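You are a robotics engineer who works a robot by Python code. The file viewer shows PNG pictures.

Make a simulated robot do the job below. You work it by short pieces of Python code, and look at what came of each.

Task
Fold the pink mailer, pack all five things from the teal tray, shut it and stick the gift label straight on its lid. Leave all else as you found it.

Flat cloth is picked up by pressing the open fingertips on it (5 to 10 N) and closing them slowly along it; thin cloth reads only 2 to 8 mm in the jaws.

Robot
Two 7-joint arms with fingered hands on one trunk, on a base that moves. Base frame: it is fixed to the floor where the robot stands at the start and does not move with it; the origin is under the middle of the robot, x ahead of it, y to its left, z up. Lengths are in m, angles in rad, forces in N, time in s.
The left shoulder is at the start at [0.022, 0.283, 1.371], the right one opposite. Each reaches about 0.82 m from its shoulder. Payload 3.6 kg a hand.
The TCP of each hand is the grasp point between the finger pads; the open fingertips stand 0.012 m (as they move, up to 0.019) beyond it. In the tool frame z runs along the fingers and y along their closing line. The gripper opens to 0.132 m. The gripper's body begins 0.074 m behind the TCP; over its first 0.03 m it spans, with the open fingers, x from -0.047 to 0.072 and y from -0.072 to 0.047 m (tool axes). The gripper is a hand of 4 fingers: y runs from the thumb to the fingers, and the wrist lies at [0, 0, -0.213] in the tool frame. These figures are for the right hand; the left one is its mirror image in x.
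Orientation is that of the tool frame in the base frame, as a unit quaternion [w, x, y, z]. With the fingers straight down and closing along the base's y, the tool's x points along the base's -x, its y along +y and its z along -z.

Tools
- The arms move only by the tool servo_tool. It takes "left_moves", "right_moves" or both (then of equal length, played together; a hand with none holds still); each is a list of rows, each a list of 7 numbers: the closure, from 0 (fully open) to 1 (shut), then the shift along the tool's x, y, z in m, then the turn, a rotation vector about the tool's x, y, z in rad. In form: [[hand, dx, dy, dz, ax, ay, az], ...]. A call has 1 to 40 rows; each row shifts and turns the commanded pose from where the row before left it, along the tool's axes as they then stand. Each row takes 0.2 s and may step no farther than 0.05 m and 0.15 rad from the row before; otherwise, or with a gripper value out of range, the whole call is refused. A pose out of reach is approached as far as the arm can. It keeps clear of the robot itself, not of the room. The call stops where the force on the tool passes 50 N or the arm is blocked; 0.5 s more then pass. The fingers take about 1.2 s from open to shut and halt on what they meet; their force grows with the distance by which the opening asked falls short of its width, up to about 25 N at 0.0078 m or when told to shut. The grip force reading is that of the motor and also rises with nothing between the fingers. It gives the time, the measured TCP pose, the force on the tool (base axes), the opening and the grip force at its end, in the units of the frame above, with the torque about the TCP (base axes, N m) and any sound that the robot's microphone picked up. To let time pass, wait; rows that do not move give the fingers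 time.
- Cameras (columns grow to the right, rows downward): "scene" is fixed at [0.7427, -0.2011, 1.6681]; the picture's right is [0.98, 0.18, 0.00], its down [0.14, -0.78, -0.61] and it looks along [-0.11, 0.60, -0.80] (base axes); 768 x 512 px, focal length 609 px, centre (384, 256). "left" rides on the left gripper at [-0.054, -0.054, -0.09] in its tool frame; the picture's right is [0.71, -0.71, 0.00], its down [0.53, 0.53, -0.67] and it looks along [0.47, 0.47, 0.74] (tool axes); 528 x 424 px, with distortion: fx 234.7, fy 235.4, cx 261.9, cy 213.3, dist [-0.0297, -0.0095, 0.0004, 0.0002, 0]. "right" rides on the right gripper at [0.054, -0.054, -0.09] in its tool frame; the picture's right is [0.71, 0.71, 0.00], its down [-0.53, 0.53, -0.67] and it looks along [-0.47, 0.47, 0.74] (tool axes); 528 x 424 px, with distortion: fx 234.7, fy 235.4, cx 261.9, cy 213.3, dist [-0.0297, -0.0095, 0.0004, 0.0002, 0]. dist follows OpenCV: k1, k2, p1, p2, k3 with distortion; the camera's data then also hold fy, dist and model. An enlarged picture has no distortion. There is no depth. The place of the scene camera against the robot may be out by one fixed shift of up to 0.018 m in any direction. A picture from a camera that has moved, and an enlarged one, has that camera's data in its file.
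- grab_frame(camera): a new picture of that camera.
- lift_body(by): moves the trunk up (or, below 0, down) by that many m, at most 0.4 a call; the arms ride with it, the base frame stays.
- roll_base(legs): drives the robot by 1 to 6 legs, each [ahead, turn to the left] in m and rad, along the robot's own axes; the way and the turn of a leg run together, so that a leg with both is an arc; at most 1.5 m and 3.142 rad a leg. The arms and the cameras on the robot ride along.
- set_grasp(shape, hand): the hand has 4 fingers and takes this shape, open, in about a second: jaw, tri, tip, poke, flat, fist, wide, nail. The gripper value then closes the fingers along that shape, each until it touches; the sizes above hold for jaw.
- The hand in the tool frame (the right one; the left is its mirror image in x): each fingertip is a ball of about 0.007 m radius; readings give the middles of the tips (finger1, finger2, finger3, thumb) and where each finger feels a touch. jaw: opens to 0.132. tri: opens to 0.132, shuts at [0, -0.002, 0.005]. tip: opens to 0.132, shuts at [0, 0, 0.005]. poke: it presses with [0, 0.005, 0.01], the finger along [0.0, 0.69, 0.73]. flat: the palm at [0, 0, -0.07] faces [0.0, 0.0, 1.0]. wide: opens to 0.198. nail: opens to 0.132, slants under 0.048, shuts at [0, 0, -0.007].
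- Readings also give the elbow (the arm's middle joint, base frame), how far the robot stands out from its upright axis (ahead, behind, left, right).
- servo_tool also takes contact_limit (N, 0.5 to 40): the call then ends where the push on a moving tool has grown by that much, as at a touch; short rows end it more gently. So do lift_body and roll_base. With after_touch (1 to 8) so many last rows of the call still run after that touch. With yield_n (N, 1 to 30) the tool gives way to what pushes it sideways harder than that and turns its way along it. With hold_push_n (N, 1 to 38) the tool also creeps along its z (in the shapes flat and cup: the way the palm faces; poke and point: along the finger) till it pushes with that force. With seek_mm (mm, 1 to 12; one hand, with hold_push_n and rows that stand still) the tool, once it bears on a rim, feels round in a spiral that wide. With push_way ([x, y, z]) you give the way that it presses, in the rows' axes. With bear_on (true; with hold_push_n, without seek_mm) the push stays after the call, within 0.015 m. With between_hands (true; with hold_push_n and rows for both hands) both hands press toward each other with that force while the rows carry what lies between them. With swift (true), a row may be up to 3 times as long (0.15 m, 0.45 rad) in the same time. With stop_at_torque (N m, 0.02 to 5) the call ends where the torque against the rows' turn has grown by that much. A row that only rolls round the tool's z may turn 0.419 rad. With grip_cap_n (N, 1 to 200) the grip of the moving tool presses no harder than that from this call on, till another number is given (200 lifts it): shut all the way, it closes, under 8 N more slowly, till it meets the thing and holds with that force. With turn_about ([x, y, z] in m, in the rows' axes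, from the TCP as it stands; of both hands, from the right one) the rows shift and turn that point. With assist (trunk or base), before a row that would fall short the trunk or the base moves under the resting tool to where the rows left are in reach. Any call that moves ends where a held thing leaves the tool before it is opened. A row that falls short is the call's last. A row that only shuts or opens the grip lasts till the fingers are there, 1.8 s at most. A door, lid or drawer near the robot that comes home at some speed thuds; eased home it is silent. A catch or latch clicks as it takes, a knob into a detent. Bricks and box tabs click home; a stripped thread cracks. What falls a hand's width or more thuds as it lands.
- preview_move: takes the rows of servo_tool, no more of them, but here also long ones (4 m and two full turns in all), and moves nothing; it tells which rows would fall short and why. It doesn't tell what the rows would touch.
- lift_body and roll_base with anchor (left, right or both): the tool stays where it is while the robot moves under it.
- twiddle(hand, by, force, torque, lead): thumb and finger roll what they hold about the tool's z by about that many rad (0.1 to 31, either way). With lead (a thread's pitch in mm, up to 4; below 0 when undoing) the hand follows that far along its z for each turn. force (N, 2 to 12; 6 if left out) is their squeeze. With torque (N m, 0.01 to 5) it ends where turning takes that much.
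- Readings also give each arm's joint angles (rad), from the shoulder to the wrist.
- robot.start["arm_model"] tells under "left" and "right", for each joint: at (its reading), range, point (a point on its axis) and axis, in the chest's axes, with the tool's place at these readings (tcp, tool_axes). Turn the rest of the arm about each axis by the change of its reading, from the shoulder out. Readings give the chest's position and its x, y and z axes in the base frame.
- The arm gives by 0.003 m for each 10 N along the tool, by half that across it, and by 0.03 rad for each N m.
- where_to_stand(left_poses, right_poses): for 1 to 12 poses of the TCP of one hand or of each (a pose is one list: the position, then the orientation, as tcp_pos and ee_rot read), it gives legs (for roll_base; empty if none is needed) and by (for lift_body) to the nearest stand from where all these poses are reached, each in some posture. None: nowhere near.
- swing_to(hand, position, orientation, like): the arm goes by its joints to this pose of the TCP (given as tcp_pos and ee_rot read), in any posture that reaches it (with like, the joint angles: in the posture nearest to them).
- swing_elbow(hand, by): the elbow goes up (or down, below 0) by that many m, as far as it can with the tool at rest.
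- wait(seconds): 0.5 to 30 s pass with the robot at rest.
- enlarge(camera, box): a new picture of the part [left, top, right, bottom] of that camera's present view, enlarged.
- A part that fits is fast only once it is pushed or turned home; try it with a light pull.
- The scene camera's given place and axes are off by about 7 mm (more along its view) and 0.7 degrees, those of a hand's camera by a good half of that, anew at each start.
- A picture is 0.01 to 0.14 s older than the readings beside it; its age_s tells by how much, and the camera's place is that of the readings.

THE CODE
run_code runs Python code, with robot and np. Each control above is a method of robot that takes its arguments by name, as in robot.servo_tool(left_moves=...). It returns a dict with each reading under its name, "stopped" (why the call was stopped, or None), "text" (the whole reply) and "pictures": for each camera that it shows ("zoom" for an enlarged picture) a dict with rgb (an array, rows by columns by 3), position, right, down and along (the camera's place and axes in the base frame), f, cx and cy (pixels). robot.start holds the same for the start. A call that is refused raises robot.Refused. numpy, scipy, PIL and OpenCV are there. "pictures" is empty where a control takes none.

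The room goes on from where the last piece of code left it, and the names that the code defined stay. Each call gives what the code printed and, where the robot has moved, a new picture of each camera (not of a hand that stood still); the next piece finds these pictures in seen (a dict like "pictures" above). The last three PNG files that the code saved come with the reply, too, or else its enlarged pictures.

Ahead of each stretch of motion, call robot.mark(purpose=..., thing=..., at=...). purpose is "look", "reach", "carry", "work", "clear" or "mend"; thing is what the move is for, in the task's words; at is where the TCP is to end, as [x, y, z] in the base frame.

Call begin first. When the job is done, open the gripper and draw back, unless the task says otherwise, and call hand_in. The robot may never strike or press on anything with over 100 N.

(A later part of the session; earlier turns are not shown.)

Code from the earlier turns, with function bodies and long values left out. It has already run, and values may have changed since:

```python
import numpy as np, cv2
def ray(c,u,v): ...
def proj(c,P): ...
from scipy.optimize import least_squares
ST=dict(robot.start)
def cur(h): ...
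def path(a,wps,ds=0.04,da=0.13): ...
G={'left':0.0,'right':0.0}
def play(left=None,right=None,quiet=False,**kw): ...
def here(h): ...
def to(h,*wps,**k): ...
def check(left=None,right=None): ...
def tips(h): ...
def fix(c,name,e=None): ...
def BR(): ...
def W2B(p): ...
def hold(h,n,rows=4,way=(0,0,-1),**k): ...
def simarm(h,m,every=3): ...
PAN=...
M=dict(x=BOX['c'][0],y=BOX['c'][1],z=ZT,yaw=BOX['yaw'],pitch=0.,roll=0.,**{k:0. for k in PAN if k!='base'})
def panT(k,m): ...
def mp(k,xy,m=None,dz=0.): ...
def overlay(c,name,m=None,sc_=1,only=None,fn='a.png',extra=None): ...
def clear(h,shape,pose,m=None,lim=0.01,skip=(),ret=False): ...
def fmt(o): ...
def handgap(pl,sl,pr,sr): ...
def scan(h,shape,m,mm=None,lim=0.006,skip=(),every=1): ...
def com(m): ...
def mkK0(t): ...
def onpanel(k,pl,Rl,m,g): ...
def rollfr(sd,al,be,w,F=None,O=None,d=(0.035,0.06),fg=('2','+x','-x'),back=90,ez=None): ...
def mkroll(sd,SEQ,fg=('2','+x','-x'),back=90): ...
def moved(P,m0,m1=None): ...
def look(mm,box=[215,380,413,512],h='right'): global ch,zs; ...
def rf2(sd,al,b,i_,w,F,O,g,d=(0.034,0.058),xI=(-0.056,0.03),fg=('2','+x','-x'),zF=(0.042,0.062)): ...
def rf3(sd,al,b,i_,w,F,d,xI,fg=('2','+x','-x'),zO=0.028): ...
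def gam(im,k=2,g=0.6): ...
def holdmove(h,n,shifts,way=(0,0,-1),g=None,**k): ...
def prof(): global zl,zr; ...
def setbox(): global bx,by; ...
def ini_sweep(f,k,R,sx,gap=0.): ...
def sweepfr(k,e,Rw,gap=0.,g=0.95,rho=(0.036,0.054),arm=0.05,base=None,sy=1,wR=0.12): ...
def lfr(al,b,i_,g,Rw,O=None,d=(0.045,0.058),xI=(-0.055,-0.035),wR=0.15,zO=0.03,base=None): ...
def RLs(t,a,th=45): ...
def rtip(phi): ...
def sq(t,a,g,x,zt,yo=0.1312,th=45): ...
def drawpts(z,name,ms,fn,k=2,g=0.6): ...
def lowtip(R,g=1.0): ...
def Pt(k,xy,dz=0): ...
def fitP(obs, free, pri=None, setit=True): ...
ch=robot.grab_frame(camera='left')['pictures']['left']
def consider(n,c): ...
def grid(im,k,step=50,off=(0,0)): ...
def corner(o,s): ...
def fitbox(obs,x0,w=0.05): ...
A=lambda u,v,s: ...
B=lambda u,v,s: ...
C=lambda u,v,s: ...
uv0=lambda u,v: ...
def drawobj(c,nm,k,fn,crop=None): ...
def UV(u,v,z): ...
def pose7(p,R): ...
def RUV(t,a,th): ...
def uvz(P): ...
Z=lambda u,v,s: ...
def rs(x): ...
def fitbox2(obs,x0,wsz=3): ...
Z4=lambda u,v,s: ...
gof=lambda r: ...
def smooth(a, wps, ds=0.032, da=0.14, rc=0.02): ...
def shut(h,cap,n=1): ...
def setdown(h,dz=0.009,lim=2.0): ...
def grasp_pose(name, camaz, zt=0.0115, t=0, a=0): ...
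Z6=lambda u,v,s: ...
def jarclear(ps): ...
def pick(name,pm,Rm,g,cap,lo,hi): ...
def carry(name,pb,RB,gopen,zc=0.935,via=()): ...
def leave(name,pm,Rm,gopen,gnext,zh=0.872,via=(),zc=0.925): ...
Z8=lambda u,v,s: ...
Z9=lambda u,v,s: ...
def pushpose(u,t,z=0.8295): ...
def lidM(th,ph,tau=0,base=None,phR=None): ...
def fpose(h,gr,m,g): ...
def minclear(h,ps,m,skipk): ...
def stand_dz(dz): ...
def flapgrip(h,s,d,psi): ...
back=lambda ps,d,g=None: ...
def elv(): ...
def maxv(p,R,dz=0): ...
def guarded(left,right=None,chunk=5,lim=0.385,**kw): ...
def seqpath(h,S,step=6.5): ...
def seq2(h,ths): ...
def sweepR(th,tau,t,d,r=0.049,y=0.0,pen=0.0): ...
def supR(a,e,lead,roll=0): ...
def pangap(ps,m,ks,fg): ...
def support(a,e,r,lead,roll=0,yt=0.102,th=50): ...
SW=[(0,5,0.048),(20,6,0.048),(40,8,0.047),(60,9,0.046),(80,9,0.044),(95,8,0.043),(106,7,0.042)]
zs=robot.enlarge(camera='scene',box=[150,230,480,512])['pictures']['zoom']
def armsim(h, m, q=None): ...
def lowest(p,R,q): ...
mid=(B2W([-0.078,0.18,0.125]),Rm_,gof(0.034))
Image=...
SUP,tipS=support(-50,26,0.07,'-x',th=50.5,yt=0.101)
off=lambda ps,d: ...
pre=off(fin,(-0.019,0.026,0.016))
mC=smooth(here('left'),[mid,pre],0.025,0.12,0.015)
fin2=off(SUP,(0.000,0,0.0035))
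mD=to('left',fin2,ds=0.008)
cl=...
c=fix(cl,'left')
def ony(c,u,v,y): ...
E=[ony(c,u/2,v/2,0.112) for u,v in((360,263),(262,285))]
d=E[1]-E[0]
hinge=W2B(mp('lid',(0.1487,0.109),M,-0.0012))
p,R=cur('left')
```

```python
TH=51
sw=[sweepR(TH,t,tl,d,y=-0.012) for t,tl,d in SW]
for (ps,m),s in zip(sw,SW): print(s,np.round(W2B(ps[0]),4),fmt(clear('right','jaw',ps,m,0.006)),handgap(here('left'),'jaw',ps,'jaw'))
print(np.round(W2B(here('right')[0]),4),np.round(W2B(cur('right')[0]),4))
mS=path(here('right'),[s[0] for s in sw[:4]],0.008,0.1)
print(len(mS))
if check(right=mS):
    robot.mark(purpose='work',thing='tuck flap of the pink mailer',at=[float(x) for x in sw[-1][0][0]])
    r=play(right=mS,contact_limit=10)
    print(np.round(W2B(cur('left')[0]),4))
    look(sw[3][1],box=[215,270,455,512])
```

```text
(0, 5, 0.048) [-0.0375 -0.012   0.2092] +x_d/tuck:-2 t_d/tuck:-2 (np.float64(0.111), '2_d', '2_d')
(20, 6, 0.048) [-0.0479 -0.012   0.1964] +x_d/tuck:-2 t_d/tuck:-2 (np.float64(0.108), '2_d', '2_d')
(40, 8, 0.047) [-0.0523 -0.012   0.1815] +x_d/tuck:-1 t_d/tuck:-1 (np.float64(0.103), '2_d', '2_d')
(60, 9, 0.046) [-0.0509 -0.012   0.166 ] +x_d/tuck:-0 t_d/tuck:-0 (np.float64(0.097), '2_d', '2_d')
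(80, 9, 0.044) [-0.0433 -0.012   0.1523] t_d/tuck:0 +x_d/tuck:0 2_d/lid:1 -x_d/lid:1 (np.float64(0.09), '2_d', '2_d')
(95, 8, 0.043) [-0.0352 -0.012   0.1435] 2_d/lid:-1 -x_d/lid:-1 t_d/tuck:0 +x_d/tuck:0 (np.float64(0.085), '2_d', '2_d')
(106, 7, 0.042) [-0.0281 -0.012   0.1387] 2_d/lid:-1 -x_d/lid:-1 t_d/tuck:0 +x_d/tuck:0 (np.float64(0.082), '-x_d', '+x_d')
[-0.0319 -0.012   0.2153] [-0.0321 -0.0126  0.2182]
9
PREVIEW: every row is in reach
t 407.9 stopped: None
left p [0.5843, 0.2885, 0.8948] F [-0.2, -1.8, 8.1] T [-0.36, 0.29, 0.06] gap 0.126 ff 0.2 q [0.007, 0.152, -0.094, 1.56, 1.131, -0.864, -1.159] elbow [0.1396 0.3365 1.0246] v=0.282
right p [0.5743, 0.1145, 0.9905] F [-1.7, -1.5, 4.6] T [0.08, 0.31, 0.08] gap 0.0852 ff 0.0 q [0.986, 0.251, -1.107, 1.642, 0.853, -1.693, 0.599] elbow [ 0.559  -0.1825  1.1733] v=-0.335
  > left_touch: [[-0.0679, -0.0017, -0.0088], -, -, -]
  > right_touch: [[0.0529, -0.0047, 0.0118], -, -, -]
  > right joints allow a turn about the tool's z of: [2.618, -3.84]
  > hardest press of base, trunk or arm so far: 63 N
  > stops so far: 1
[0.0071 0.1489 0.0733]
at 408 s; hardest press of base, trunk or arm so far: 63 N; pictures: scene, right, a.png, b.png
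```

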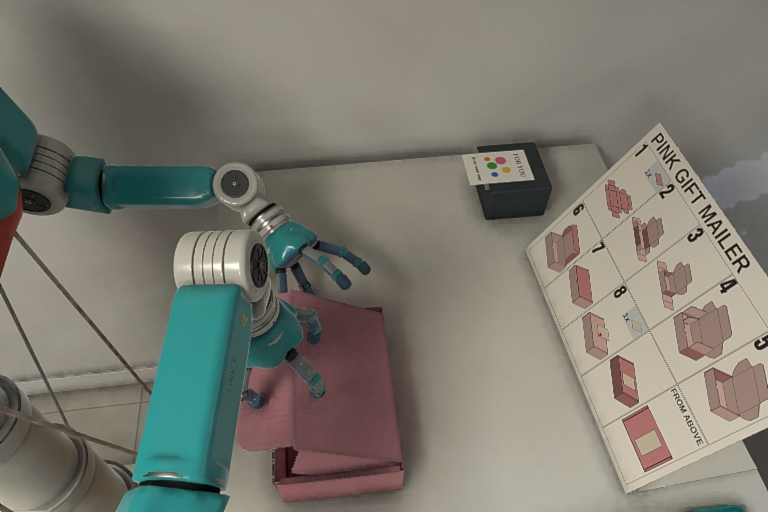

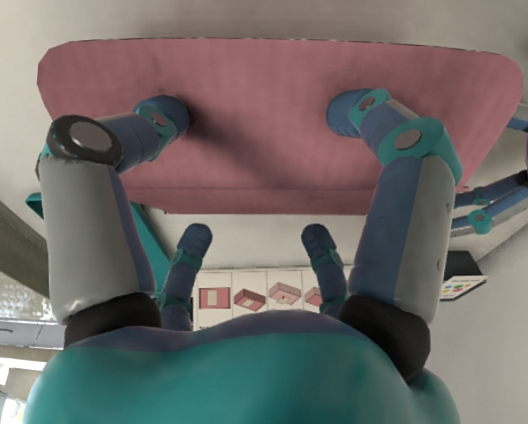

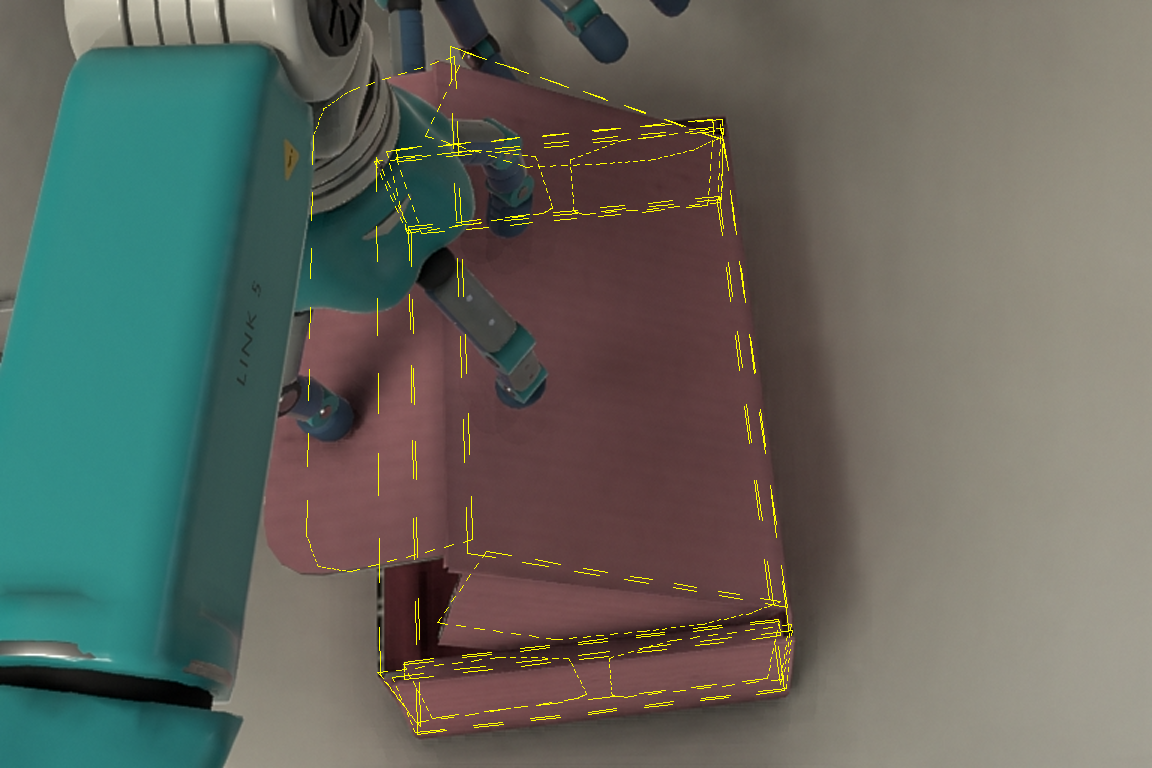

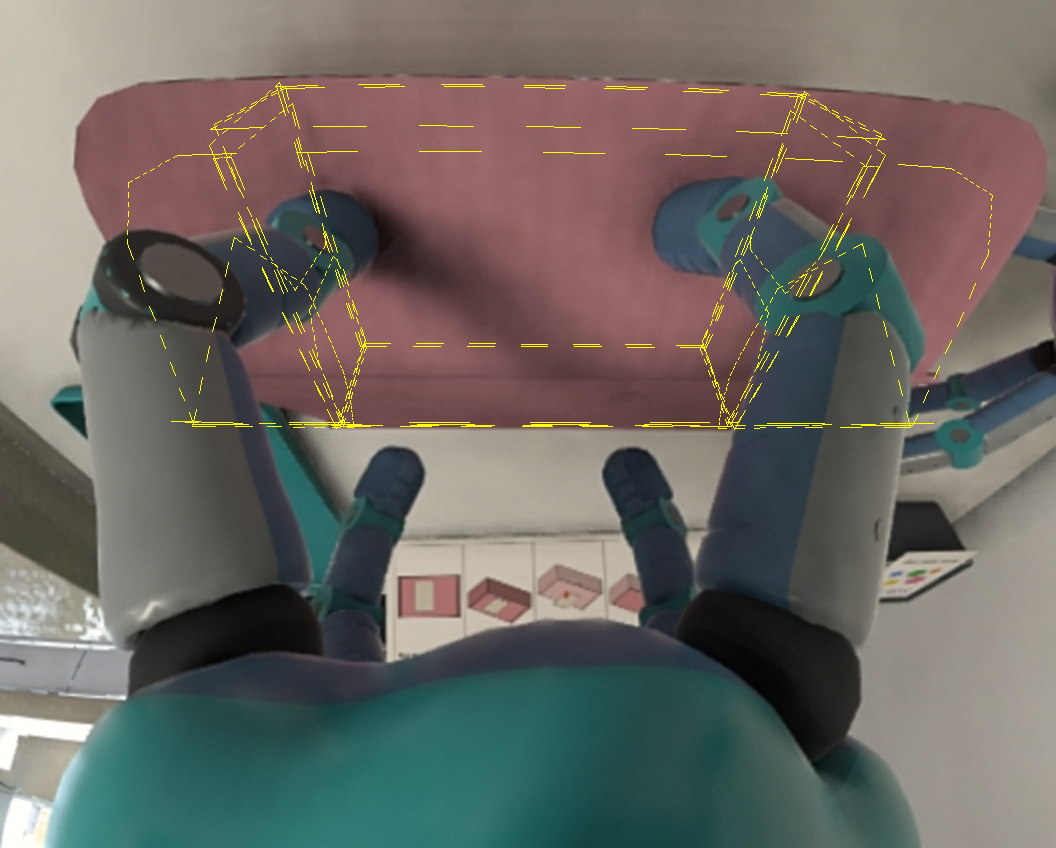

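```python
M0=dict(M)
obs=[(zs,'scene',445/1.5,568/1.5,'lid',(0.298,-0.109),-0.0024),
     (zs,'scene',440/1.5,645/1.5,'flR',(0.27,-0.1735),-0.0024),
     (zs,'scene',432/1.5,60/1.5,'lid',(0.298,0.109),-0.0024),
     (ch,'right',140/2,84/2,'tuck',(0.364,-0.086),-0.0012),(ch,'right',990/2,107/2,'tuck',(0.364,0.086),-0.0012)]
M.update(lid=57,tuck=30)
fitP(obs,['lid','tuck'])
fitP(obs[:2],['lid'],setit=False);fitP(obs[2:3],['lid'],setit=False)
overlay(zs,'scene',M,sc_=1.5,fn='a.png');overlay(ch,'right',M,sc_=2,fn='b.png')
cl=robot.grab_frame(camera='left')['pictures']['left'];overlay(cl,'left',M,sc_=2,fn='c.png')
```

```text
{'lid': 58.4, 'tuck': 42.0} res mm [ 0.8 -0.3 -1.4  0.7  0.3  1.4  0.4  0.6  0.3 -0.4]
{'lid': 58.7} res mm [ 0.5 -0.  -1.4  1. ]
{'lid': 57.9} res mm [0.9 0.8]
at 408 s; hardest press of base, trunk or arm so far: 63 N; pictures: a.png, b.png, c.png
```

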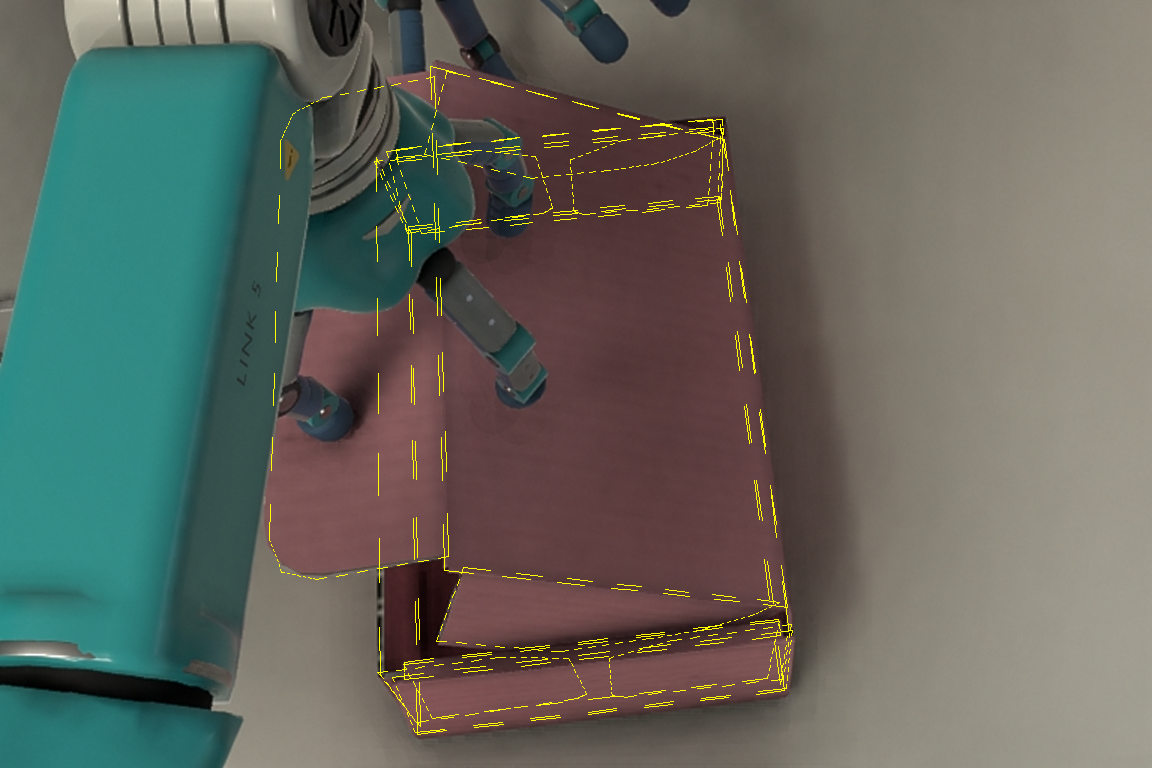

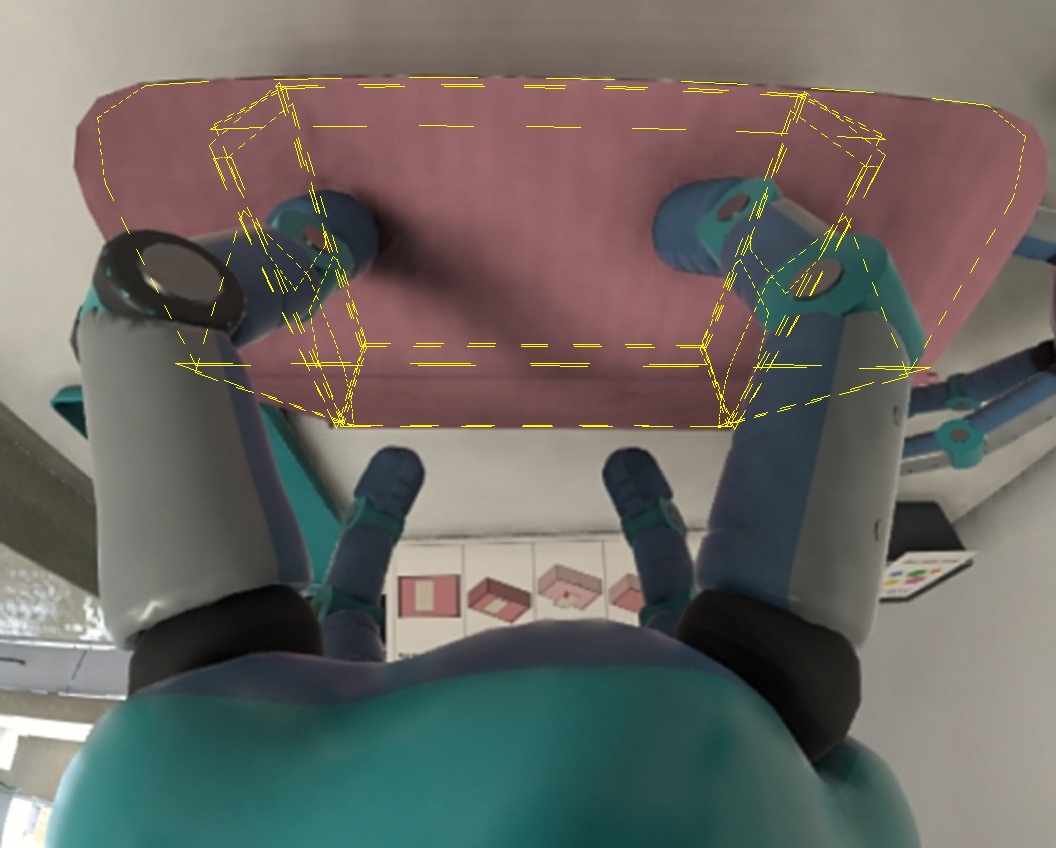

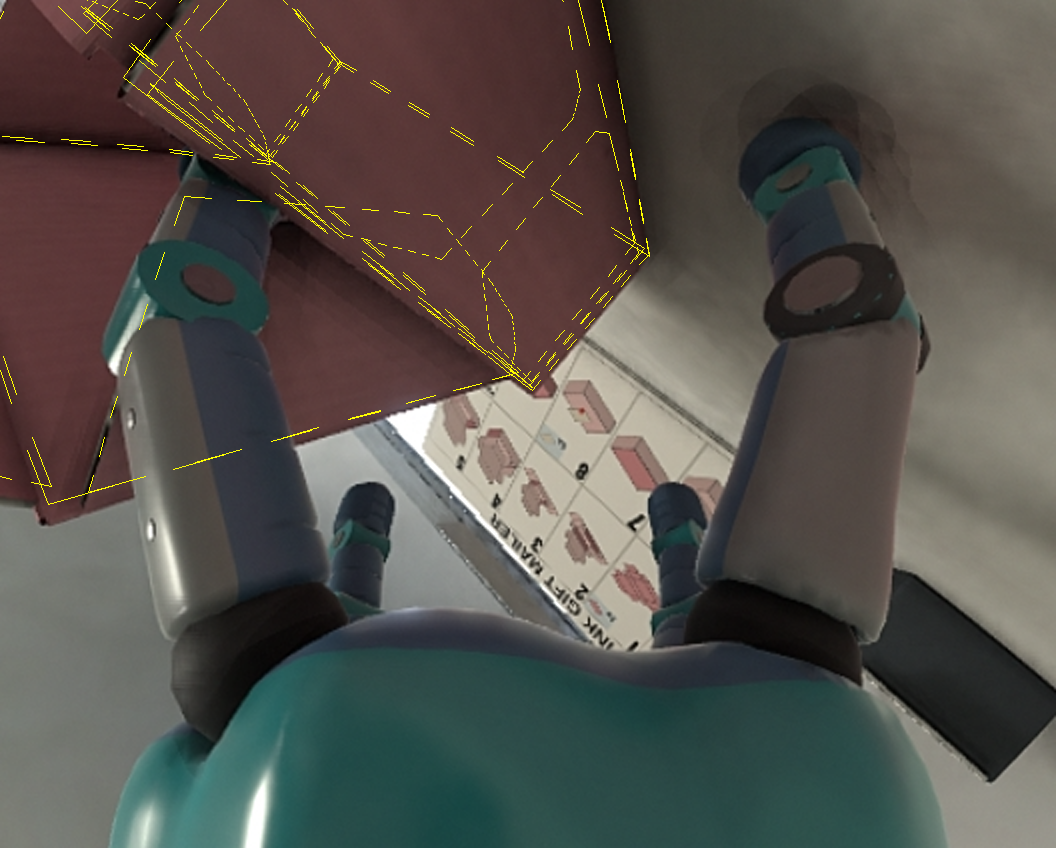

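```python
zl=robot.enlarge(camera='left',box=[0,60,260,270])['pictures']['zoom']
im=cv2.resize(zl['rgb'],None,fx=2,fy=2,interpolation=cv2.INTER_CUBIC)
im=(255*(im/255.)**0.6).astype(np.uint8)
c=fix(zl,'left')
Image.fromarray(im).save('a.png')
for ph,col in((87,(255,255,0)),(95,(0,255,0)),(103,(0,255,255))):
    m=dict(M,flL=ph);P=np.array([mp('flL',q,m,-0.0012) for q in PAN['flL'][3]]);uv=proj(c,P)*2
    for i in range(len(uv)-1): cv2.line(im,tuple(int(x) for x in uv[i]),tuple(int(x) for x in uv[i+1]),col,1)
Image.fromarray(im).save('b.png')
print(ST['left_fingertips'],np.round([W2B(t) for t in tips('left')],4))
print(fmt(clear('left','jaw',(*cur('left'),G['left']),M,0.006)))
print(np.round([W2B(t) for t in tips('right')],4))
```

```text
[[-0.0709, -0.0002, 0.0048], [0.0002, 0.0705, 0.005], [0.0682, -0.0005, 0.0055], [0.0001, -0.0702, 0.0061]] [[-0.0445  0.1001  0.072 ]
 [ 0.0304  0.1226  0.1346]
 [ 0.0624  0.189   0.0696]
 [-0.0095  0.1675  0.0074]]
-x_d/flL:-9 -x_d/bL:-3 -x_d/iL:-3 -x_d/oL:0 -x_m/flL:1 -x_d/feL:1 -x_m/oL:1 -x_m/bL:1 t_d/table:1 -x_m/iL:3 -x_m/feL:4
[[-0.0888  0.0218  0.1583]
 [-0.0185  0.0206  0.1692]
 [-0.0195 -0.0483  0.1685]
 [-0.0871 -0.0492  0.1587]]
at 408 s; hardest press of base, trunk or arm so far: 63 N; pictures: a.png, b.png
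```

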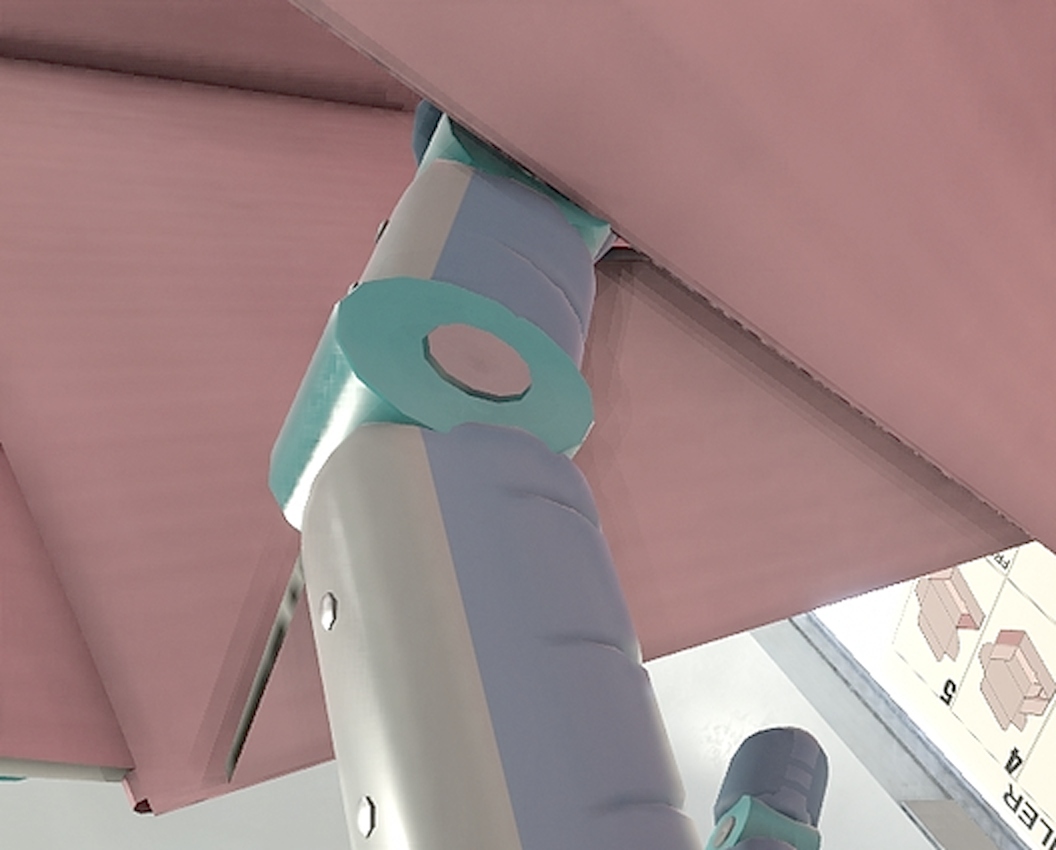

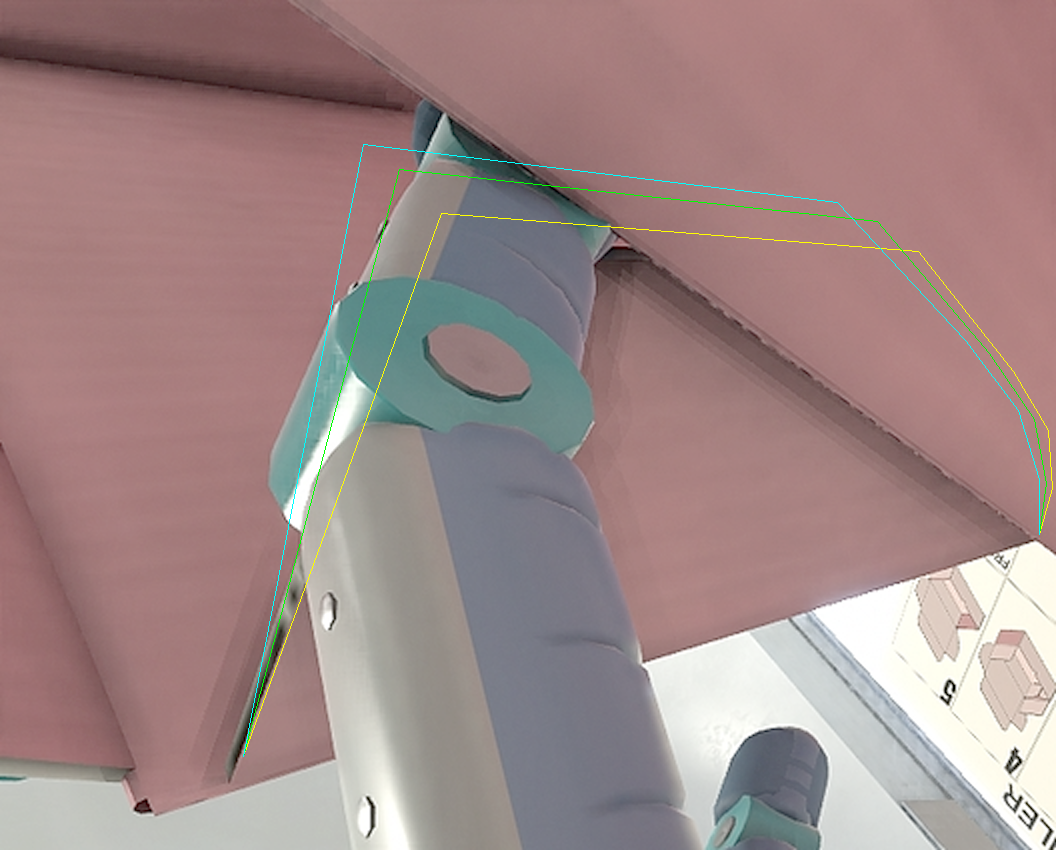

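```python
obs=[(ch,'right',75/2,152/2,'tuck',(0.346,-0.104),-0.0024),(ch,'right',97/2,100/2,'tuck',(0.359,-0.099),-0.0024),(ch,'right',150/2,82/2,'tuck',(0.364,-0.086),-0.0024),
     (ch,'right',995/2,108/2,'tuck',(0.364,0.086),-0.0024),(ch,'right',1037/2,127/2,'tuck',(0.359,0.099),-0.0024),(ch,'right',1047/2,178/2,'tuck',(0.346,0.104),-0.0024),
     (ch,'right',938/2,378/2,'lid',(0.298,0.109),-0.0024),(cl,'left',42/2,524/2,'lid',(0.298,0.109),-0.0024),
     (zs,'scene',445/1.5,568/1.5,'lid',(0.298,-0.109),-0.0024),(zs,'scene',432/1.5,60/1.5,'lid',(0.298,0.109),-0.0024)]
fitP(obs,['lid','tuck','back'],pri={'back':(89,1.0)})
overlay(zs,'scene',M,sc_=1.5,fn='a.png');overlay(ch,'right',M,sc_=2,fn='b.png')
for t in tips('right'):
    R_,t_=panT('tuck',M);a=(t-t_)@R_;R_,t_=panT('lid',M);b=(t-t_)@R_;print(np.round(a-[0.2972,0,0],4),np.round(b-[0.1487,0,0],4))
```

```text
{'lid': 55.2, 'tuck': 45.4, 'back': 91.3} res mm [ 6.2  8.4 -2.4  3.3 -3.4 -1.2 -0.  -3.  -1.1  1.5 -8.2  5.5 -0.1 -1.3 -1.6 -1.8 -1.2 -0.8 -1.6  0.5]
[ 0.0377  0.0218 -0.0148] [0.1847 0.0218 0.0161]
[-0.0333  0.0206 -0.0109] [ 0.132   0.0206 -0.0317]
[-0.0322 -0.0483 -0.0104] [ 0.1324 -0.0483 -0.0306]
[ 0.036  -0.0492 -0.0148] [ 0.1834 -0.0492  0.0149]
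at 408 s; hardest press of base, trunk or arm so far: 63 N; pictures: a.png, b.png
```

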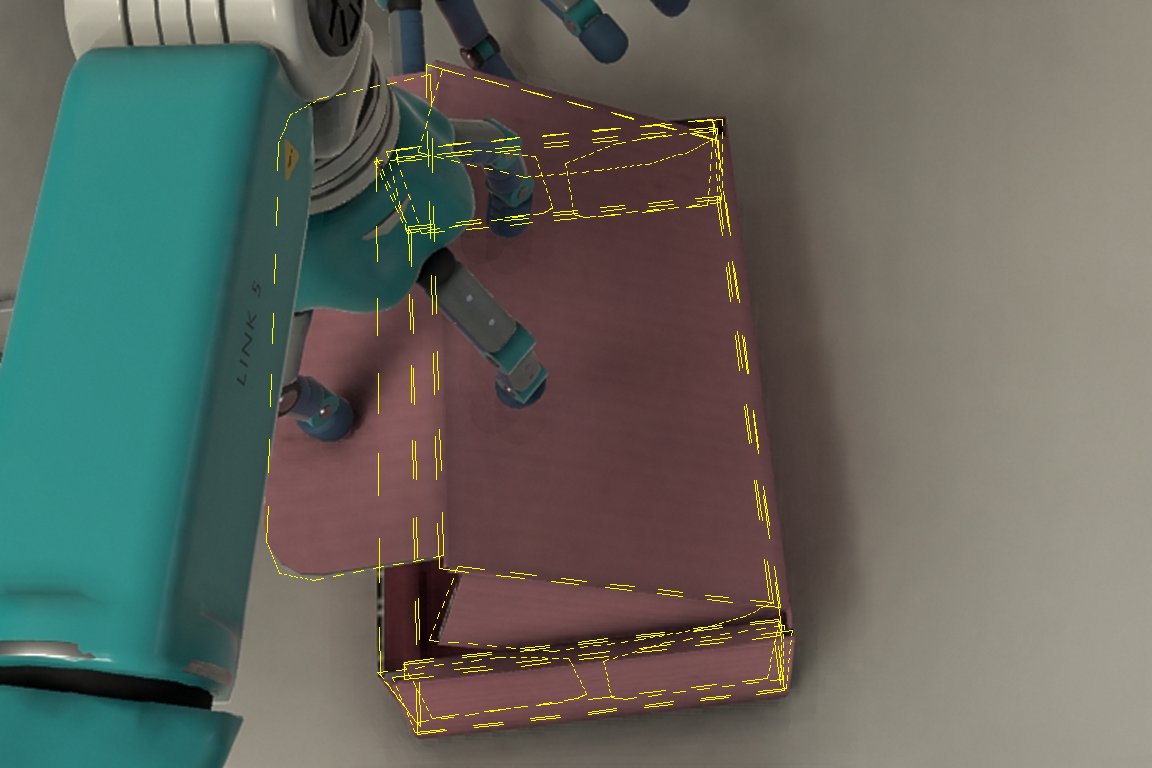

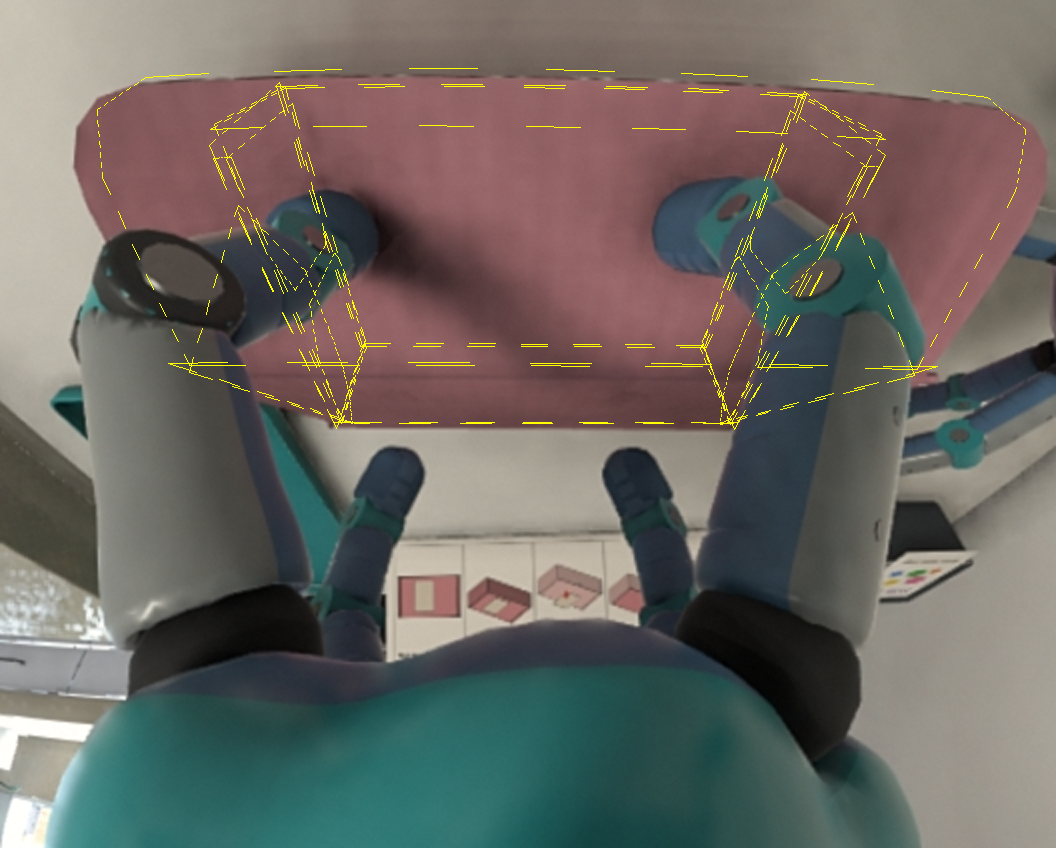

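```python
M['back']=89.0
def lineres(c,name,u,v,A,B):
    o,d=ray(fix(c,name),u,v);d=d/np.linalg.norm(d);e=(B-A)/np.linalg.norm(B-A);n=np.cross(d,e);n/=np.linalg.norm(n);return (A-o)@n*1000
def rs(x):
    m=dict(M,lid=x[0],tuck=x[1],back=x[4]);Lt,hw=x[2],x[3];o=[]
    tp=lambda a,b,dz=-0.0024:mp('tuck',(a,b),m,dz)
    for u,v in((200,80),(500,76),(900,97)): o.append(lineres(ch,'right',u/2,v/2,tp(0.2972+Lt,-.1,-0.0012),tp(0.2972+Lt,.1,-0.0012)))
    for u,v in((76,175),(97,235)): o.append(lineres(ch,'right',u/2,v/2,tp(0.2972,-hw),tp(0.35,-hw)))
    for u,v in((1043,195),(930,366)): o.append(lineres(ch,'right',u/2,v/2,tp(0.2972,hw),tp(0.35,hw)))
    for u,v in((400,376),(650,378)): o.append(lineres(ch,'right',u/2,v/2,mp('lid',(0.2972,-.1),m,-0.0024),mp('lid',(0.2972,.1),m,-0.0024)))
    for u,v in((400,429),(650,430)): o.append(lineres(ch,'right',u/2,v/2,mp('lid',(0.1487,-.1),m,-0.0024),mp('lid',(0.1487,.1),m,-0.0024))*0.5)
    R_,t_=panT('tuck',m)
    for t in tips('right')[[0,3]]: o.append((((t-t_)@R_)[2]+0.0094)*1000)
    for ob in obs[6:]:
        c=fix(ob[0],ob[1]);P=mp(ob[4],ob[5],m,ob[6]);o+=list((proj(c,P)[0]-ob[2:4])/c['f']*np.linalg.norm(P-c['position'])*1000*(0.5 if ob[1]=='scene' else 1))
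    o.append(lineres(zs,'scene',266/1.5,520/1.5,tp(0.2972+Lt,-.1,-0.0012),tp(0.2972+Lt,.1,-0.0012))*0.5)
    o.append((x[4]-89)/0.7)
    return np.array(o)
so=least_squares(rs,[57,40,0.067,0.104,89],x_scale=[5,5,.01,.01,5]);print(np.round(so.x,4),np.round(so.fun,1))
```

```text
[55.8404 39.0178  0.0676  0.1036 90.4224] [ 0.4  0.3 -0.3 -0.9  1.2  0.8 -0.4  0.3  0.  -0.5 -0.7 -0.4 -0.6 -0.9  0.8  0.5 -1.1  0.2 -0.6 -0.1  0.  -1.1  2. ]
at 408 s; hardest press of base, trunk or arm so far: 63 N; pictures: none, as the robot has not moved
```

```python
M.update(lid=55.85,tuck=39,back=90.4)
PAN['tuck']=(PAN['tuck'][0],PAN['tuck'][1],PAN['tuck'][2],[(0.2972,-0.1036),(0.348,-0.1036),(0.360,-0.099),(0.3648,-0.086),(0.3648,0.086),(0.360,0.099),(0.348,0.1036),(0.2972,0.1036)])
TH=56
SW2=[(60,12,0.041),(80,13,0.042),(95,13,0.0425),(106,12,0.042)]
sw=[sweepR(TH,t,tl,d,y=-0.012) for t,tl,d in SW2]
Lp=(*cur('left'),G['left'])
for (ps,m),s in zip(sw,SW2): print(s,np.round(W2B(ps[0]),4),fmt(clear('right','jaw',ps,m,0.006)),handgap(Lp,'jaw',ps,'jaw'),{k:round(v,4) for k,v in clear('left','jaw',Lp,m,0.03).items() if k[1]=='tuck'},np.round(W2B(mp('tuck',(0.3648,0),m,-0.0012)),4))
print(np.round(W2B(here('right')[0]),4),np.round(W2B(cur('right')[0]),4))
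mS=path(here('right'),[s[0] for s in sw],0.008,0.1)
print(len(mS));check(right=mS);simarm('right',mS)
```

```text
(60, 12, 0.041) [-0.0555 -0.012   0.1555] t_d/tuck:-0 +x_d/tuck:-0 (np.float64(0.096), '2_d', '2_d') {} [-0.1079 -0.      0.1244]
(80, 13, 0.042) [-0.0501 -0.012   0.1423] +x_d/tuck:0 t_d/tuck:0 2_d/lid:2 -x_d/lid:2 (np.float64(0.087), '-x_d', '+x_d') {} [-0.0941 -0.      0.1054]
(95, 13, 0.0425) [-0.0426 -0.012   0.1339] 2_d/lid:-1 -x_d/lid:-1 +x_d/tuck:0 t_d/tuck:0 (np.float64(0.08), '-x_d', '+x_d') {('-x_m', 'tuck'): np.float64(0.0255), ('-x_d', 'tuck'): np.float64(0.026)} [-0.0799  0.      0.0949]
(106, 12, 0.042) [-0.0353 -0.012   0.1293] 2_d/lid:-1 -x_d/lid:-1 +x_d/tuck:0 t_d/tuck:0 (np.float64(0.076), '-x_d', '+x_d') {('-x_m', 'tuck'): np.float64(0.0175), ('-x_d', 'tuck'): np.float64(0.0162)} [-0.068   0.      0.0897]
[-0.0509 -0.012   0.166 ] [-0.0535 -0.0145  0.169 ]
8
PREVIEW: every row is in reach
0 [ 0.98  0.24 -1.13  1.64  0.81 -1.67  0.62] e0.0000 elbow u0.480 v-0.334 z1.170
3 [ 0.95  0.24 -1.18  1.62  0.74 -1.62  0.62] e0.0001 elbow u0.475 v-0.335 z1.162
6 [ 0.96  0.23 -1.18  1.56  0.75 -1.58  0.59] e0.0001 elbow u0.475 v-0.332 z1.162
7 [ 0.96  0.23 -1.17  1.53  0.76 -1.57  0.57] e0.0001 elbow u0.475 v-0.331 z1.162
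at 408 s; hardest press of base, trunk or arm so far: 63 N; pictures: scene
```

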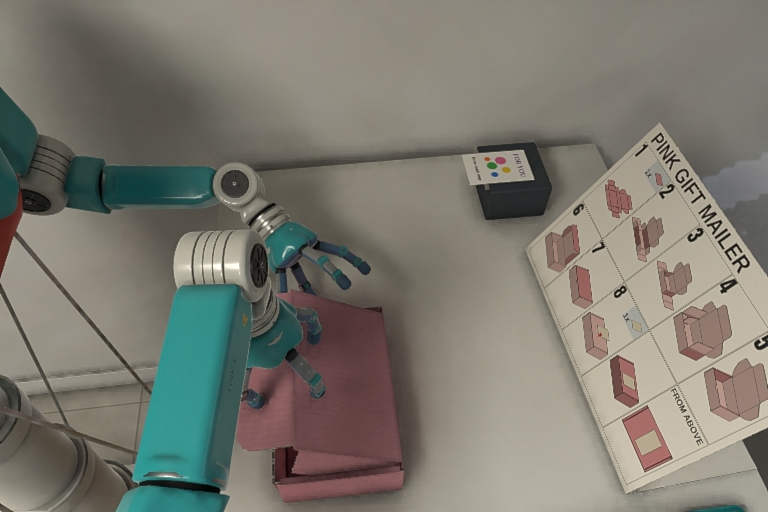

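```python
robot.mark(purpose='work',thing='tuck flap of the pink mailer',at=[float(x) for x in sw[-1][0][0]])
r=play(right=mS,contact_limit=10)
print(np.round(W2B(cur('left')[0]),4),np.round(W2B(cur('right')[0]),4))
look(sw[-1][1],box=[215,270,455,512])
cl=robot.grab_frame(camera='left')['pictures']['left'];overlay(cl,'left',sw[-1][1],sc_=2,fn='c.png')
```

```text
t 410.4 stopped: None
left p [0.5842, 0.2884, 0.8949] F [-1.1, -1.4, 8.2] T [-0.41, 0.33, 0.02] gap 0.1261 ff 0.0 q [0.007, 0.152, -0.094, 1.56, 1.131, -0.864, -1.159] elbow [0.1396 0.3365 1.0246] v=0.282
right p [0.5886, 0.1213, 0.9551] F [-2.4, -1.6, 8.1] T [0.05, -0.01, 0.0] gap 0.0852 ff 0.1 q [0.958, 0.232, -1.168, 1.553, 0.756, -1.588, 0.576] elbow [ 0.5491 -0.1813  1.1648] v=-0.331
  > left_touch: [[-0.0669, -0.0018, -0.0092], -, -, -]
  > right_touch: [[0.0488, 0.004, 0.0117], [0.0041, 0.0509, 0.0112], [-0.051, -0.0031, 0.0118], [-0.0033, -0.0455, 0.0081]]
  > right joints allow a turn about the tool's z of: [2.443, -3.84]
  > hardest press of base, trunk or arm so far: 63 N
  > stops so far: 1
[0.007  0.1488 0.0734] [-0.0379 -0.0122  0.1336]
at 410 s; hardest press of base, trunk or arm so far: 63 N; pictures: scene, right, a.png, b.png, c.png
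```

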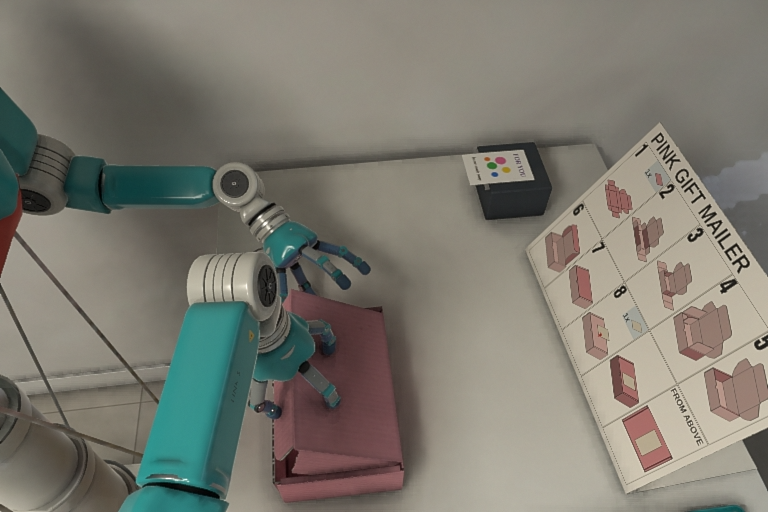

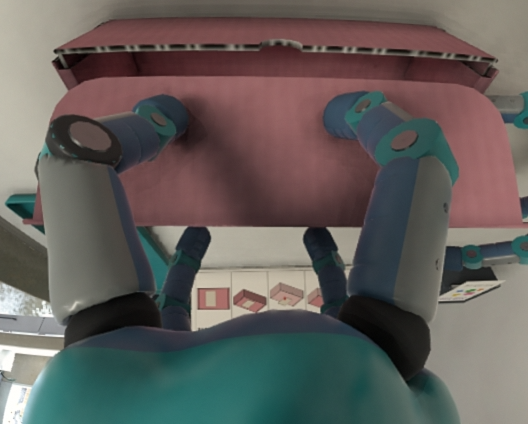

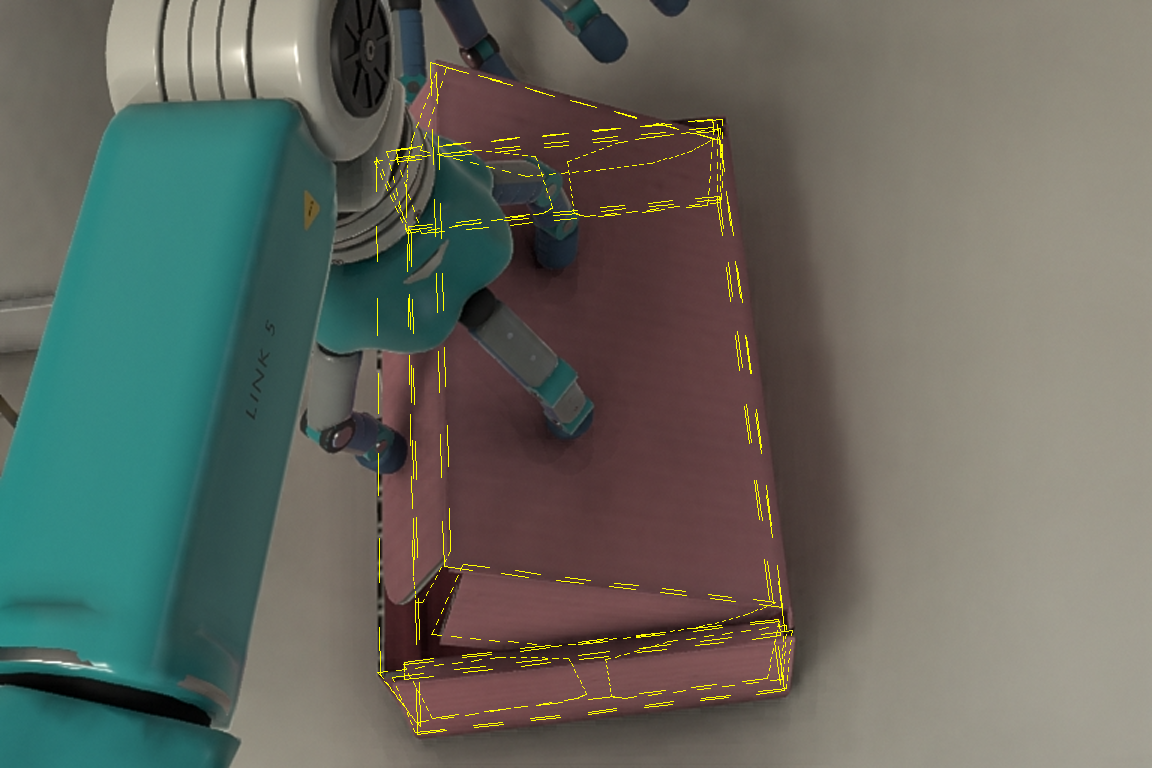

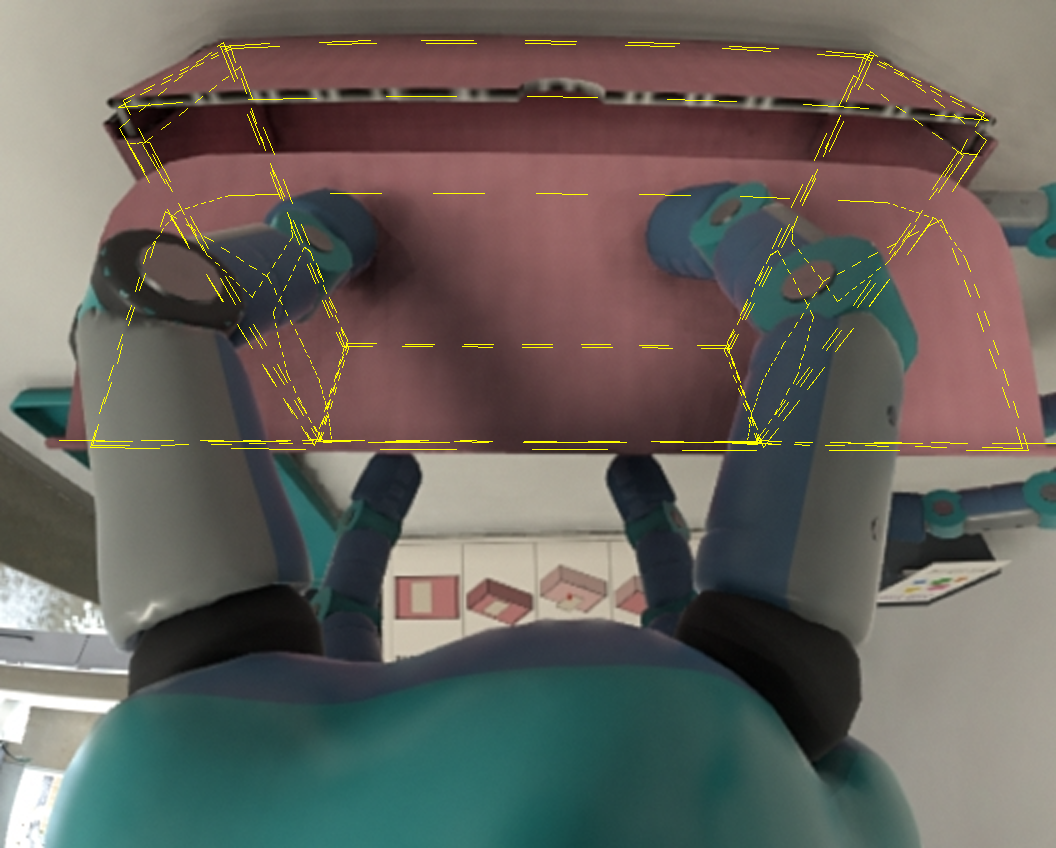

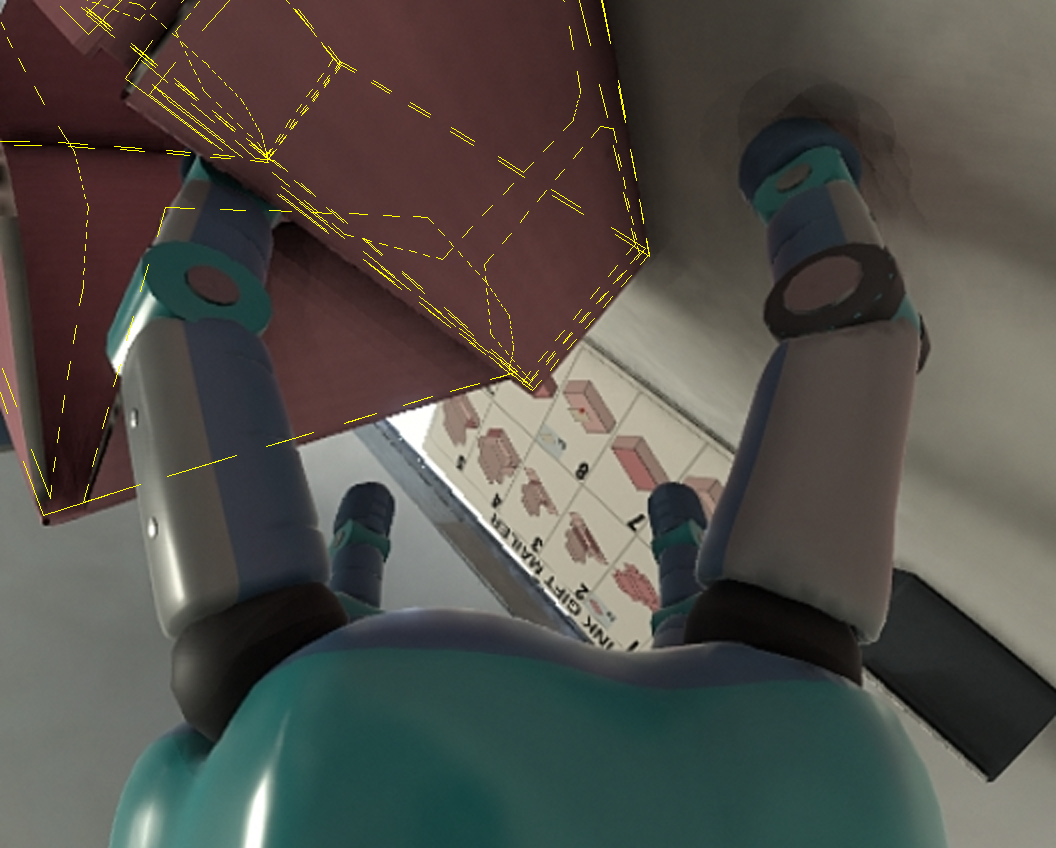

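```python
def fitT(tipE,sideR,sideL,crease,front,extra=[],contact=(0,1,2,3),x0=(56,95),setit=True):
    def rs(x):
        m=dict(M,lid=x[0],tuck=x[1],back=x[2],front=x[3]);o=[];Lt=0.0676;hw=0.1036
        tp=lambda a,b,dz=-0.0024:mp('tuck',(a,b),m,dz)
        for u,v in tipE: o.append(lineres(ch,'right',u/2,v/2,tp(0.2972+Lt,-.1),tp(0.2972+Lt,.1)))
        for u,v in sideR: o.append(lineres(ch,'right',u/2,v/2,tp(0.2972,-hw),tp(0.35,-hw)))
        for u,v in sideL: o.append(lineres(ch,'right',u/2,v/2,tp(0.2972,hw),tp(0.35,hw)))
        for u,v in crease: o.append(lineres(ch,'right',u/2,v/2,mp('lid',(0.298,-.1),m,-0.0024),mp('lid',(0.298,.1),m,-0.0024)))
        for u,v in front: o.append(lineres(ch,'right',u/2,v/2,mp('front',(-0.150,-.1),m,-0.0012),mp('front',(-0.150,.1),m,-0.0012)))
        for i in contact:
            R_,t_=panT('tuck' if i in(0,3) else 'lid',m);o.append((((tips('right')[i]-t_)@R_)[2]+0.0094)*1000)
        for ob in extra:
            c=fix(ob[0],ob[1]);P=mp(ob[4],ob[5],m,ob[6]);o+=list((proj(c,P)[0]-ob[2:4])/c['f']*np.linalg.norm(P-c['position'])*1000*(0.5 if ob[1]=='scene' else 1))
        o.append((x[2]-89.5)/1.0);o.append((x[3]-85)/3)
        return np.array(o)
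    so=least_squares(rs,[*x0,90,85]);print(dict(zip(('lid','tuck','back','front'),np.round(so.x,1))),np.round(so.fun,1))
    if setit: M.update(zip(('lid','tuck','back','front'),so.x))
fitT([(250,153),(520,153),(800,162)],[(72,415),(100,235)],[(1040,440),(1008,250)],[(330,452),(500,454),(950,453)],[(250,97),(450,97),(700,101),(850,108)],
     [(cl,'left',46/2,526/2,'lid',(0.298,0.109),-0.0024),(zs,'scene',445/1.5,568/1.5,'lid',(0.298,-0.109),-0.0024)])
print('front top inner',np.round(W2B(mp('front',(-0.150,0),M,0)),4),'tuck tip outer',np.round(W2B(mp('tuck',(0.3648,0),M,-0.0024)),4))
for t in tips('right'):
    R_,t_=panT('tuck',M);a=(t-t_)@R_;R_,t_=panT('lid',M);b=(t-t_)@R_;print(np.round(a-[0.2972,0,0],4),np.round(b-[0.1487,0,0],4))
for tau in (94,100,106,112):
    print(tau,[(th,np.round(W2B(mp('tuck',(0.3648,0),lidM(th,89,tau),-0.0024))[[0,2]],4).tolist()) for th in (60,63,66,70)])
overlay(ch,'right',M,sc_=2,fn='b.png')
```

```text
{'lid': np.float64(55.5), 'tuck': np.float64(97.4), 'back': np.float64(90.4), 'front': np.float64(85.0)} [ 0.9  0.5 -0.   2.1  2.5 -0.5 -0.8  0.6  0.3  0.6  0.5 -0.2 -0.2 -0.2  2.7 -1.4 -2.   1.7  0.3 -0.9  0.5 -0.8  0.9  0. ]
front top inner [-0.0817 -0.      0.0721] tuck tip outer [-0.0784 -0.      0.0945]
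[ 0.041   0.0222 -0.0067] [0.1487 0.0222 0.0402]
[-0.0035  0.0228  0.0467] [ 0.1014  0.0228 -0.0108]
[-0.004  -0.0476  0.0478] [ 0.1005 -0.0476 -0.0114]
[ 0.0401 -0.0469 -0.0077] [ 0.1498 -0.0469  0.0394]
94 [(60, [-0.0833, 0.085]), (63, [-0.0838, 0.0767]), (66, [-0.0839, 0.0683]), (70, [-0.0833, 0.0571])]
100 [(60, [-0.0768, 0.0821]), (63, [-0.0772, 0.0741]), (66, [-0.0772, 0.0661]), (70, [-0.0764, 0.0554])]
106 [(60, [-0.0701, 0.0799]), (63, [-0.0704, 0.0723]), (66, [-0.0702, 0.0646]), (70, [-0.0694, 0.0544])]
112 [(60, [-0.0632, 0.0785]), (63, [-0.0634, 0.0712]), (66, [-0.0632, 0.0639]), (70, [-0.0624, 0.0542])]
at 410 s; hardest press of base, trunk or arm so far: 63 N; pictures: b.png
```

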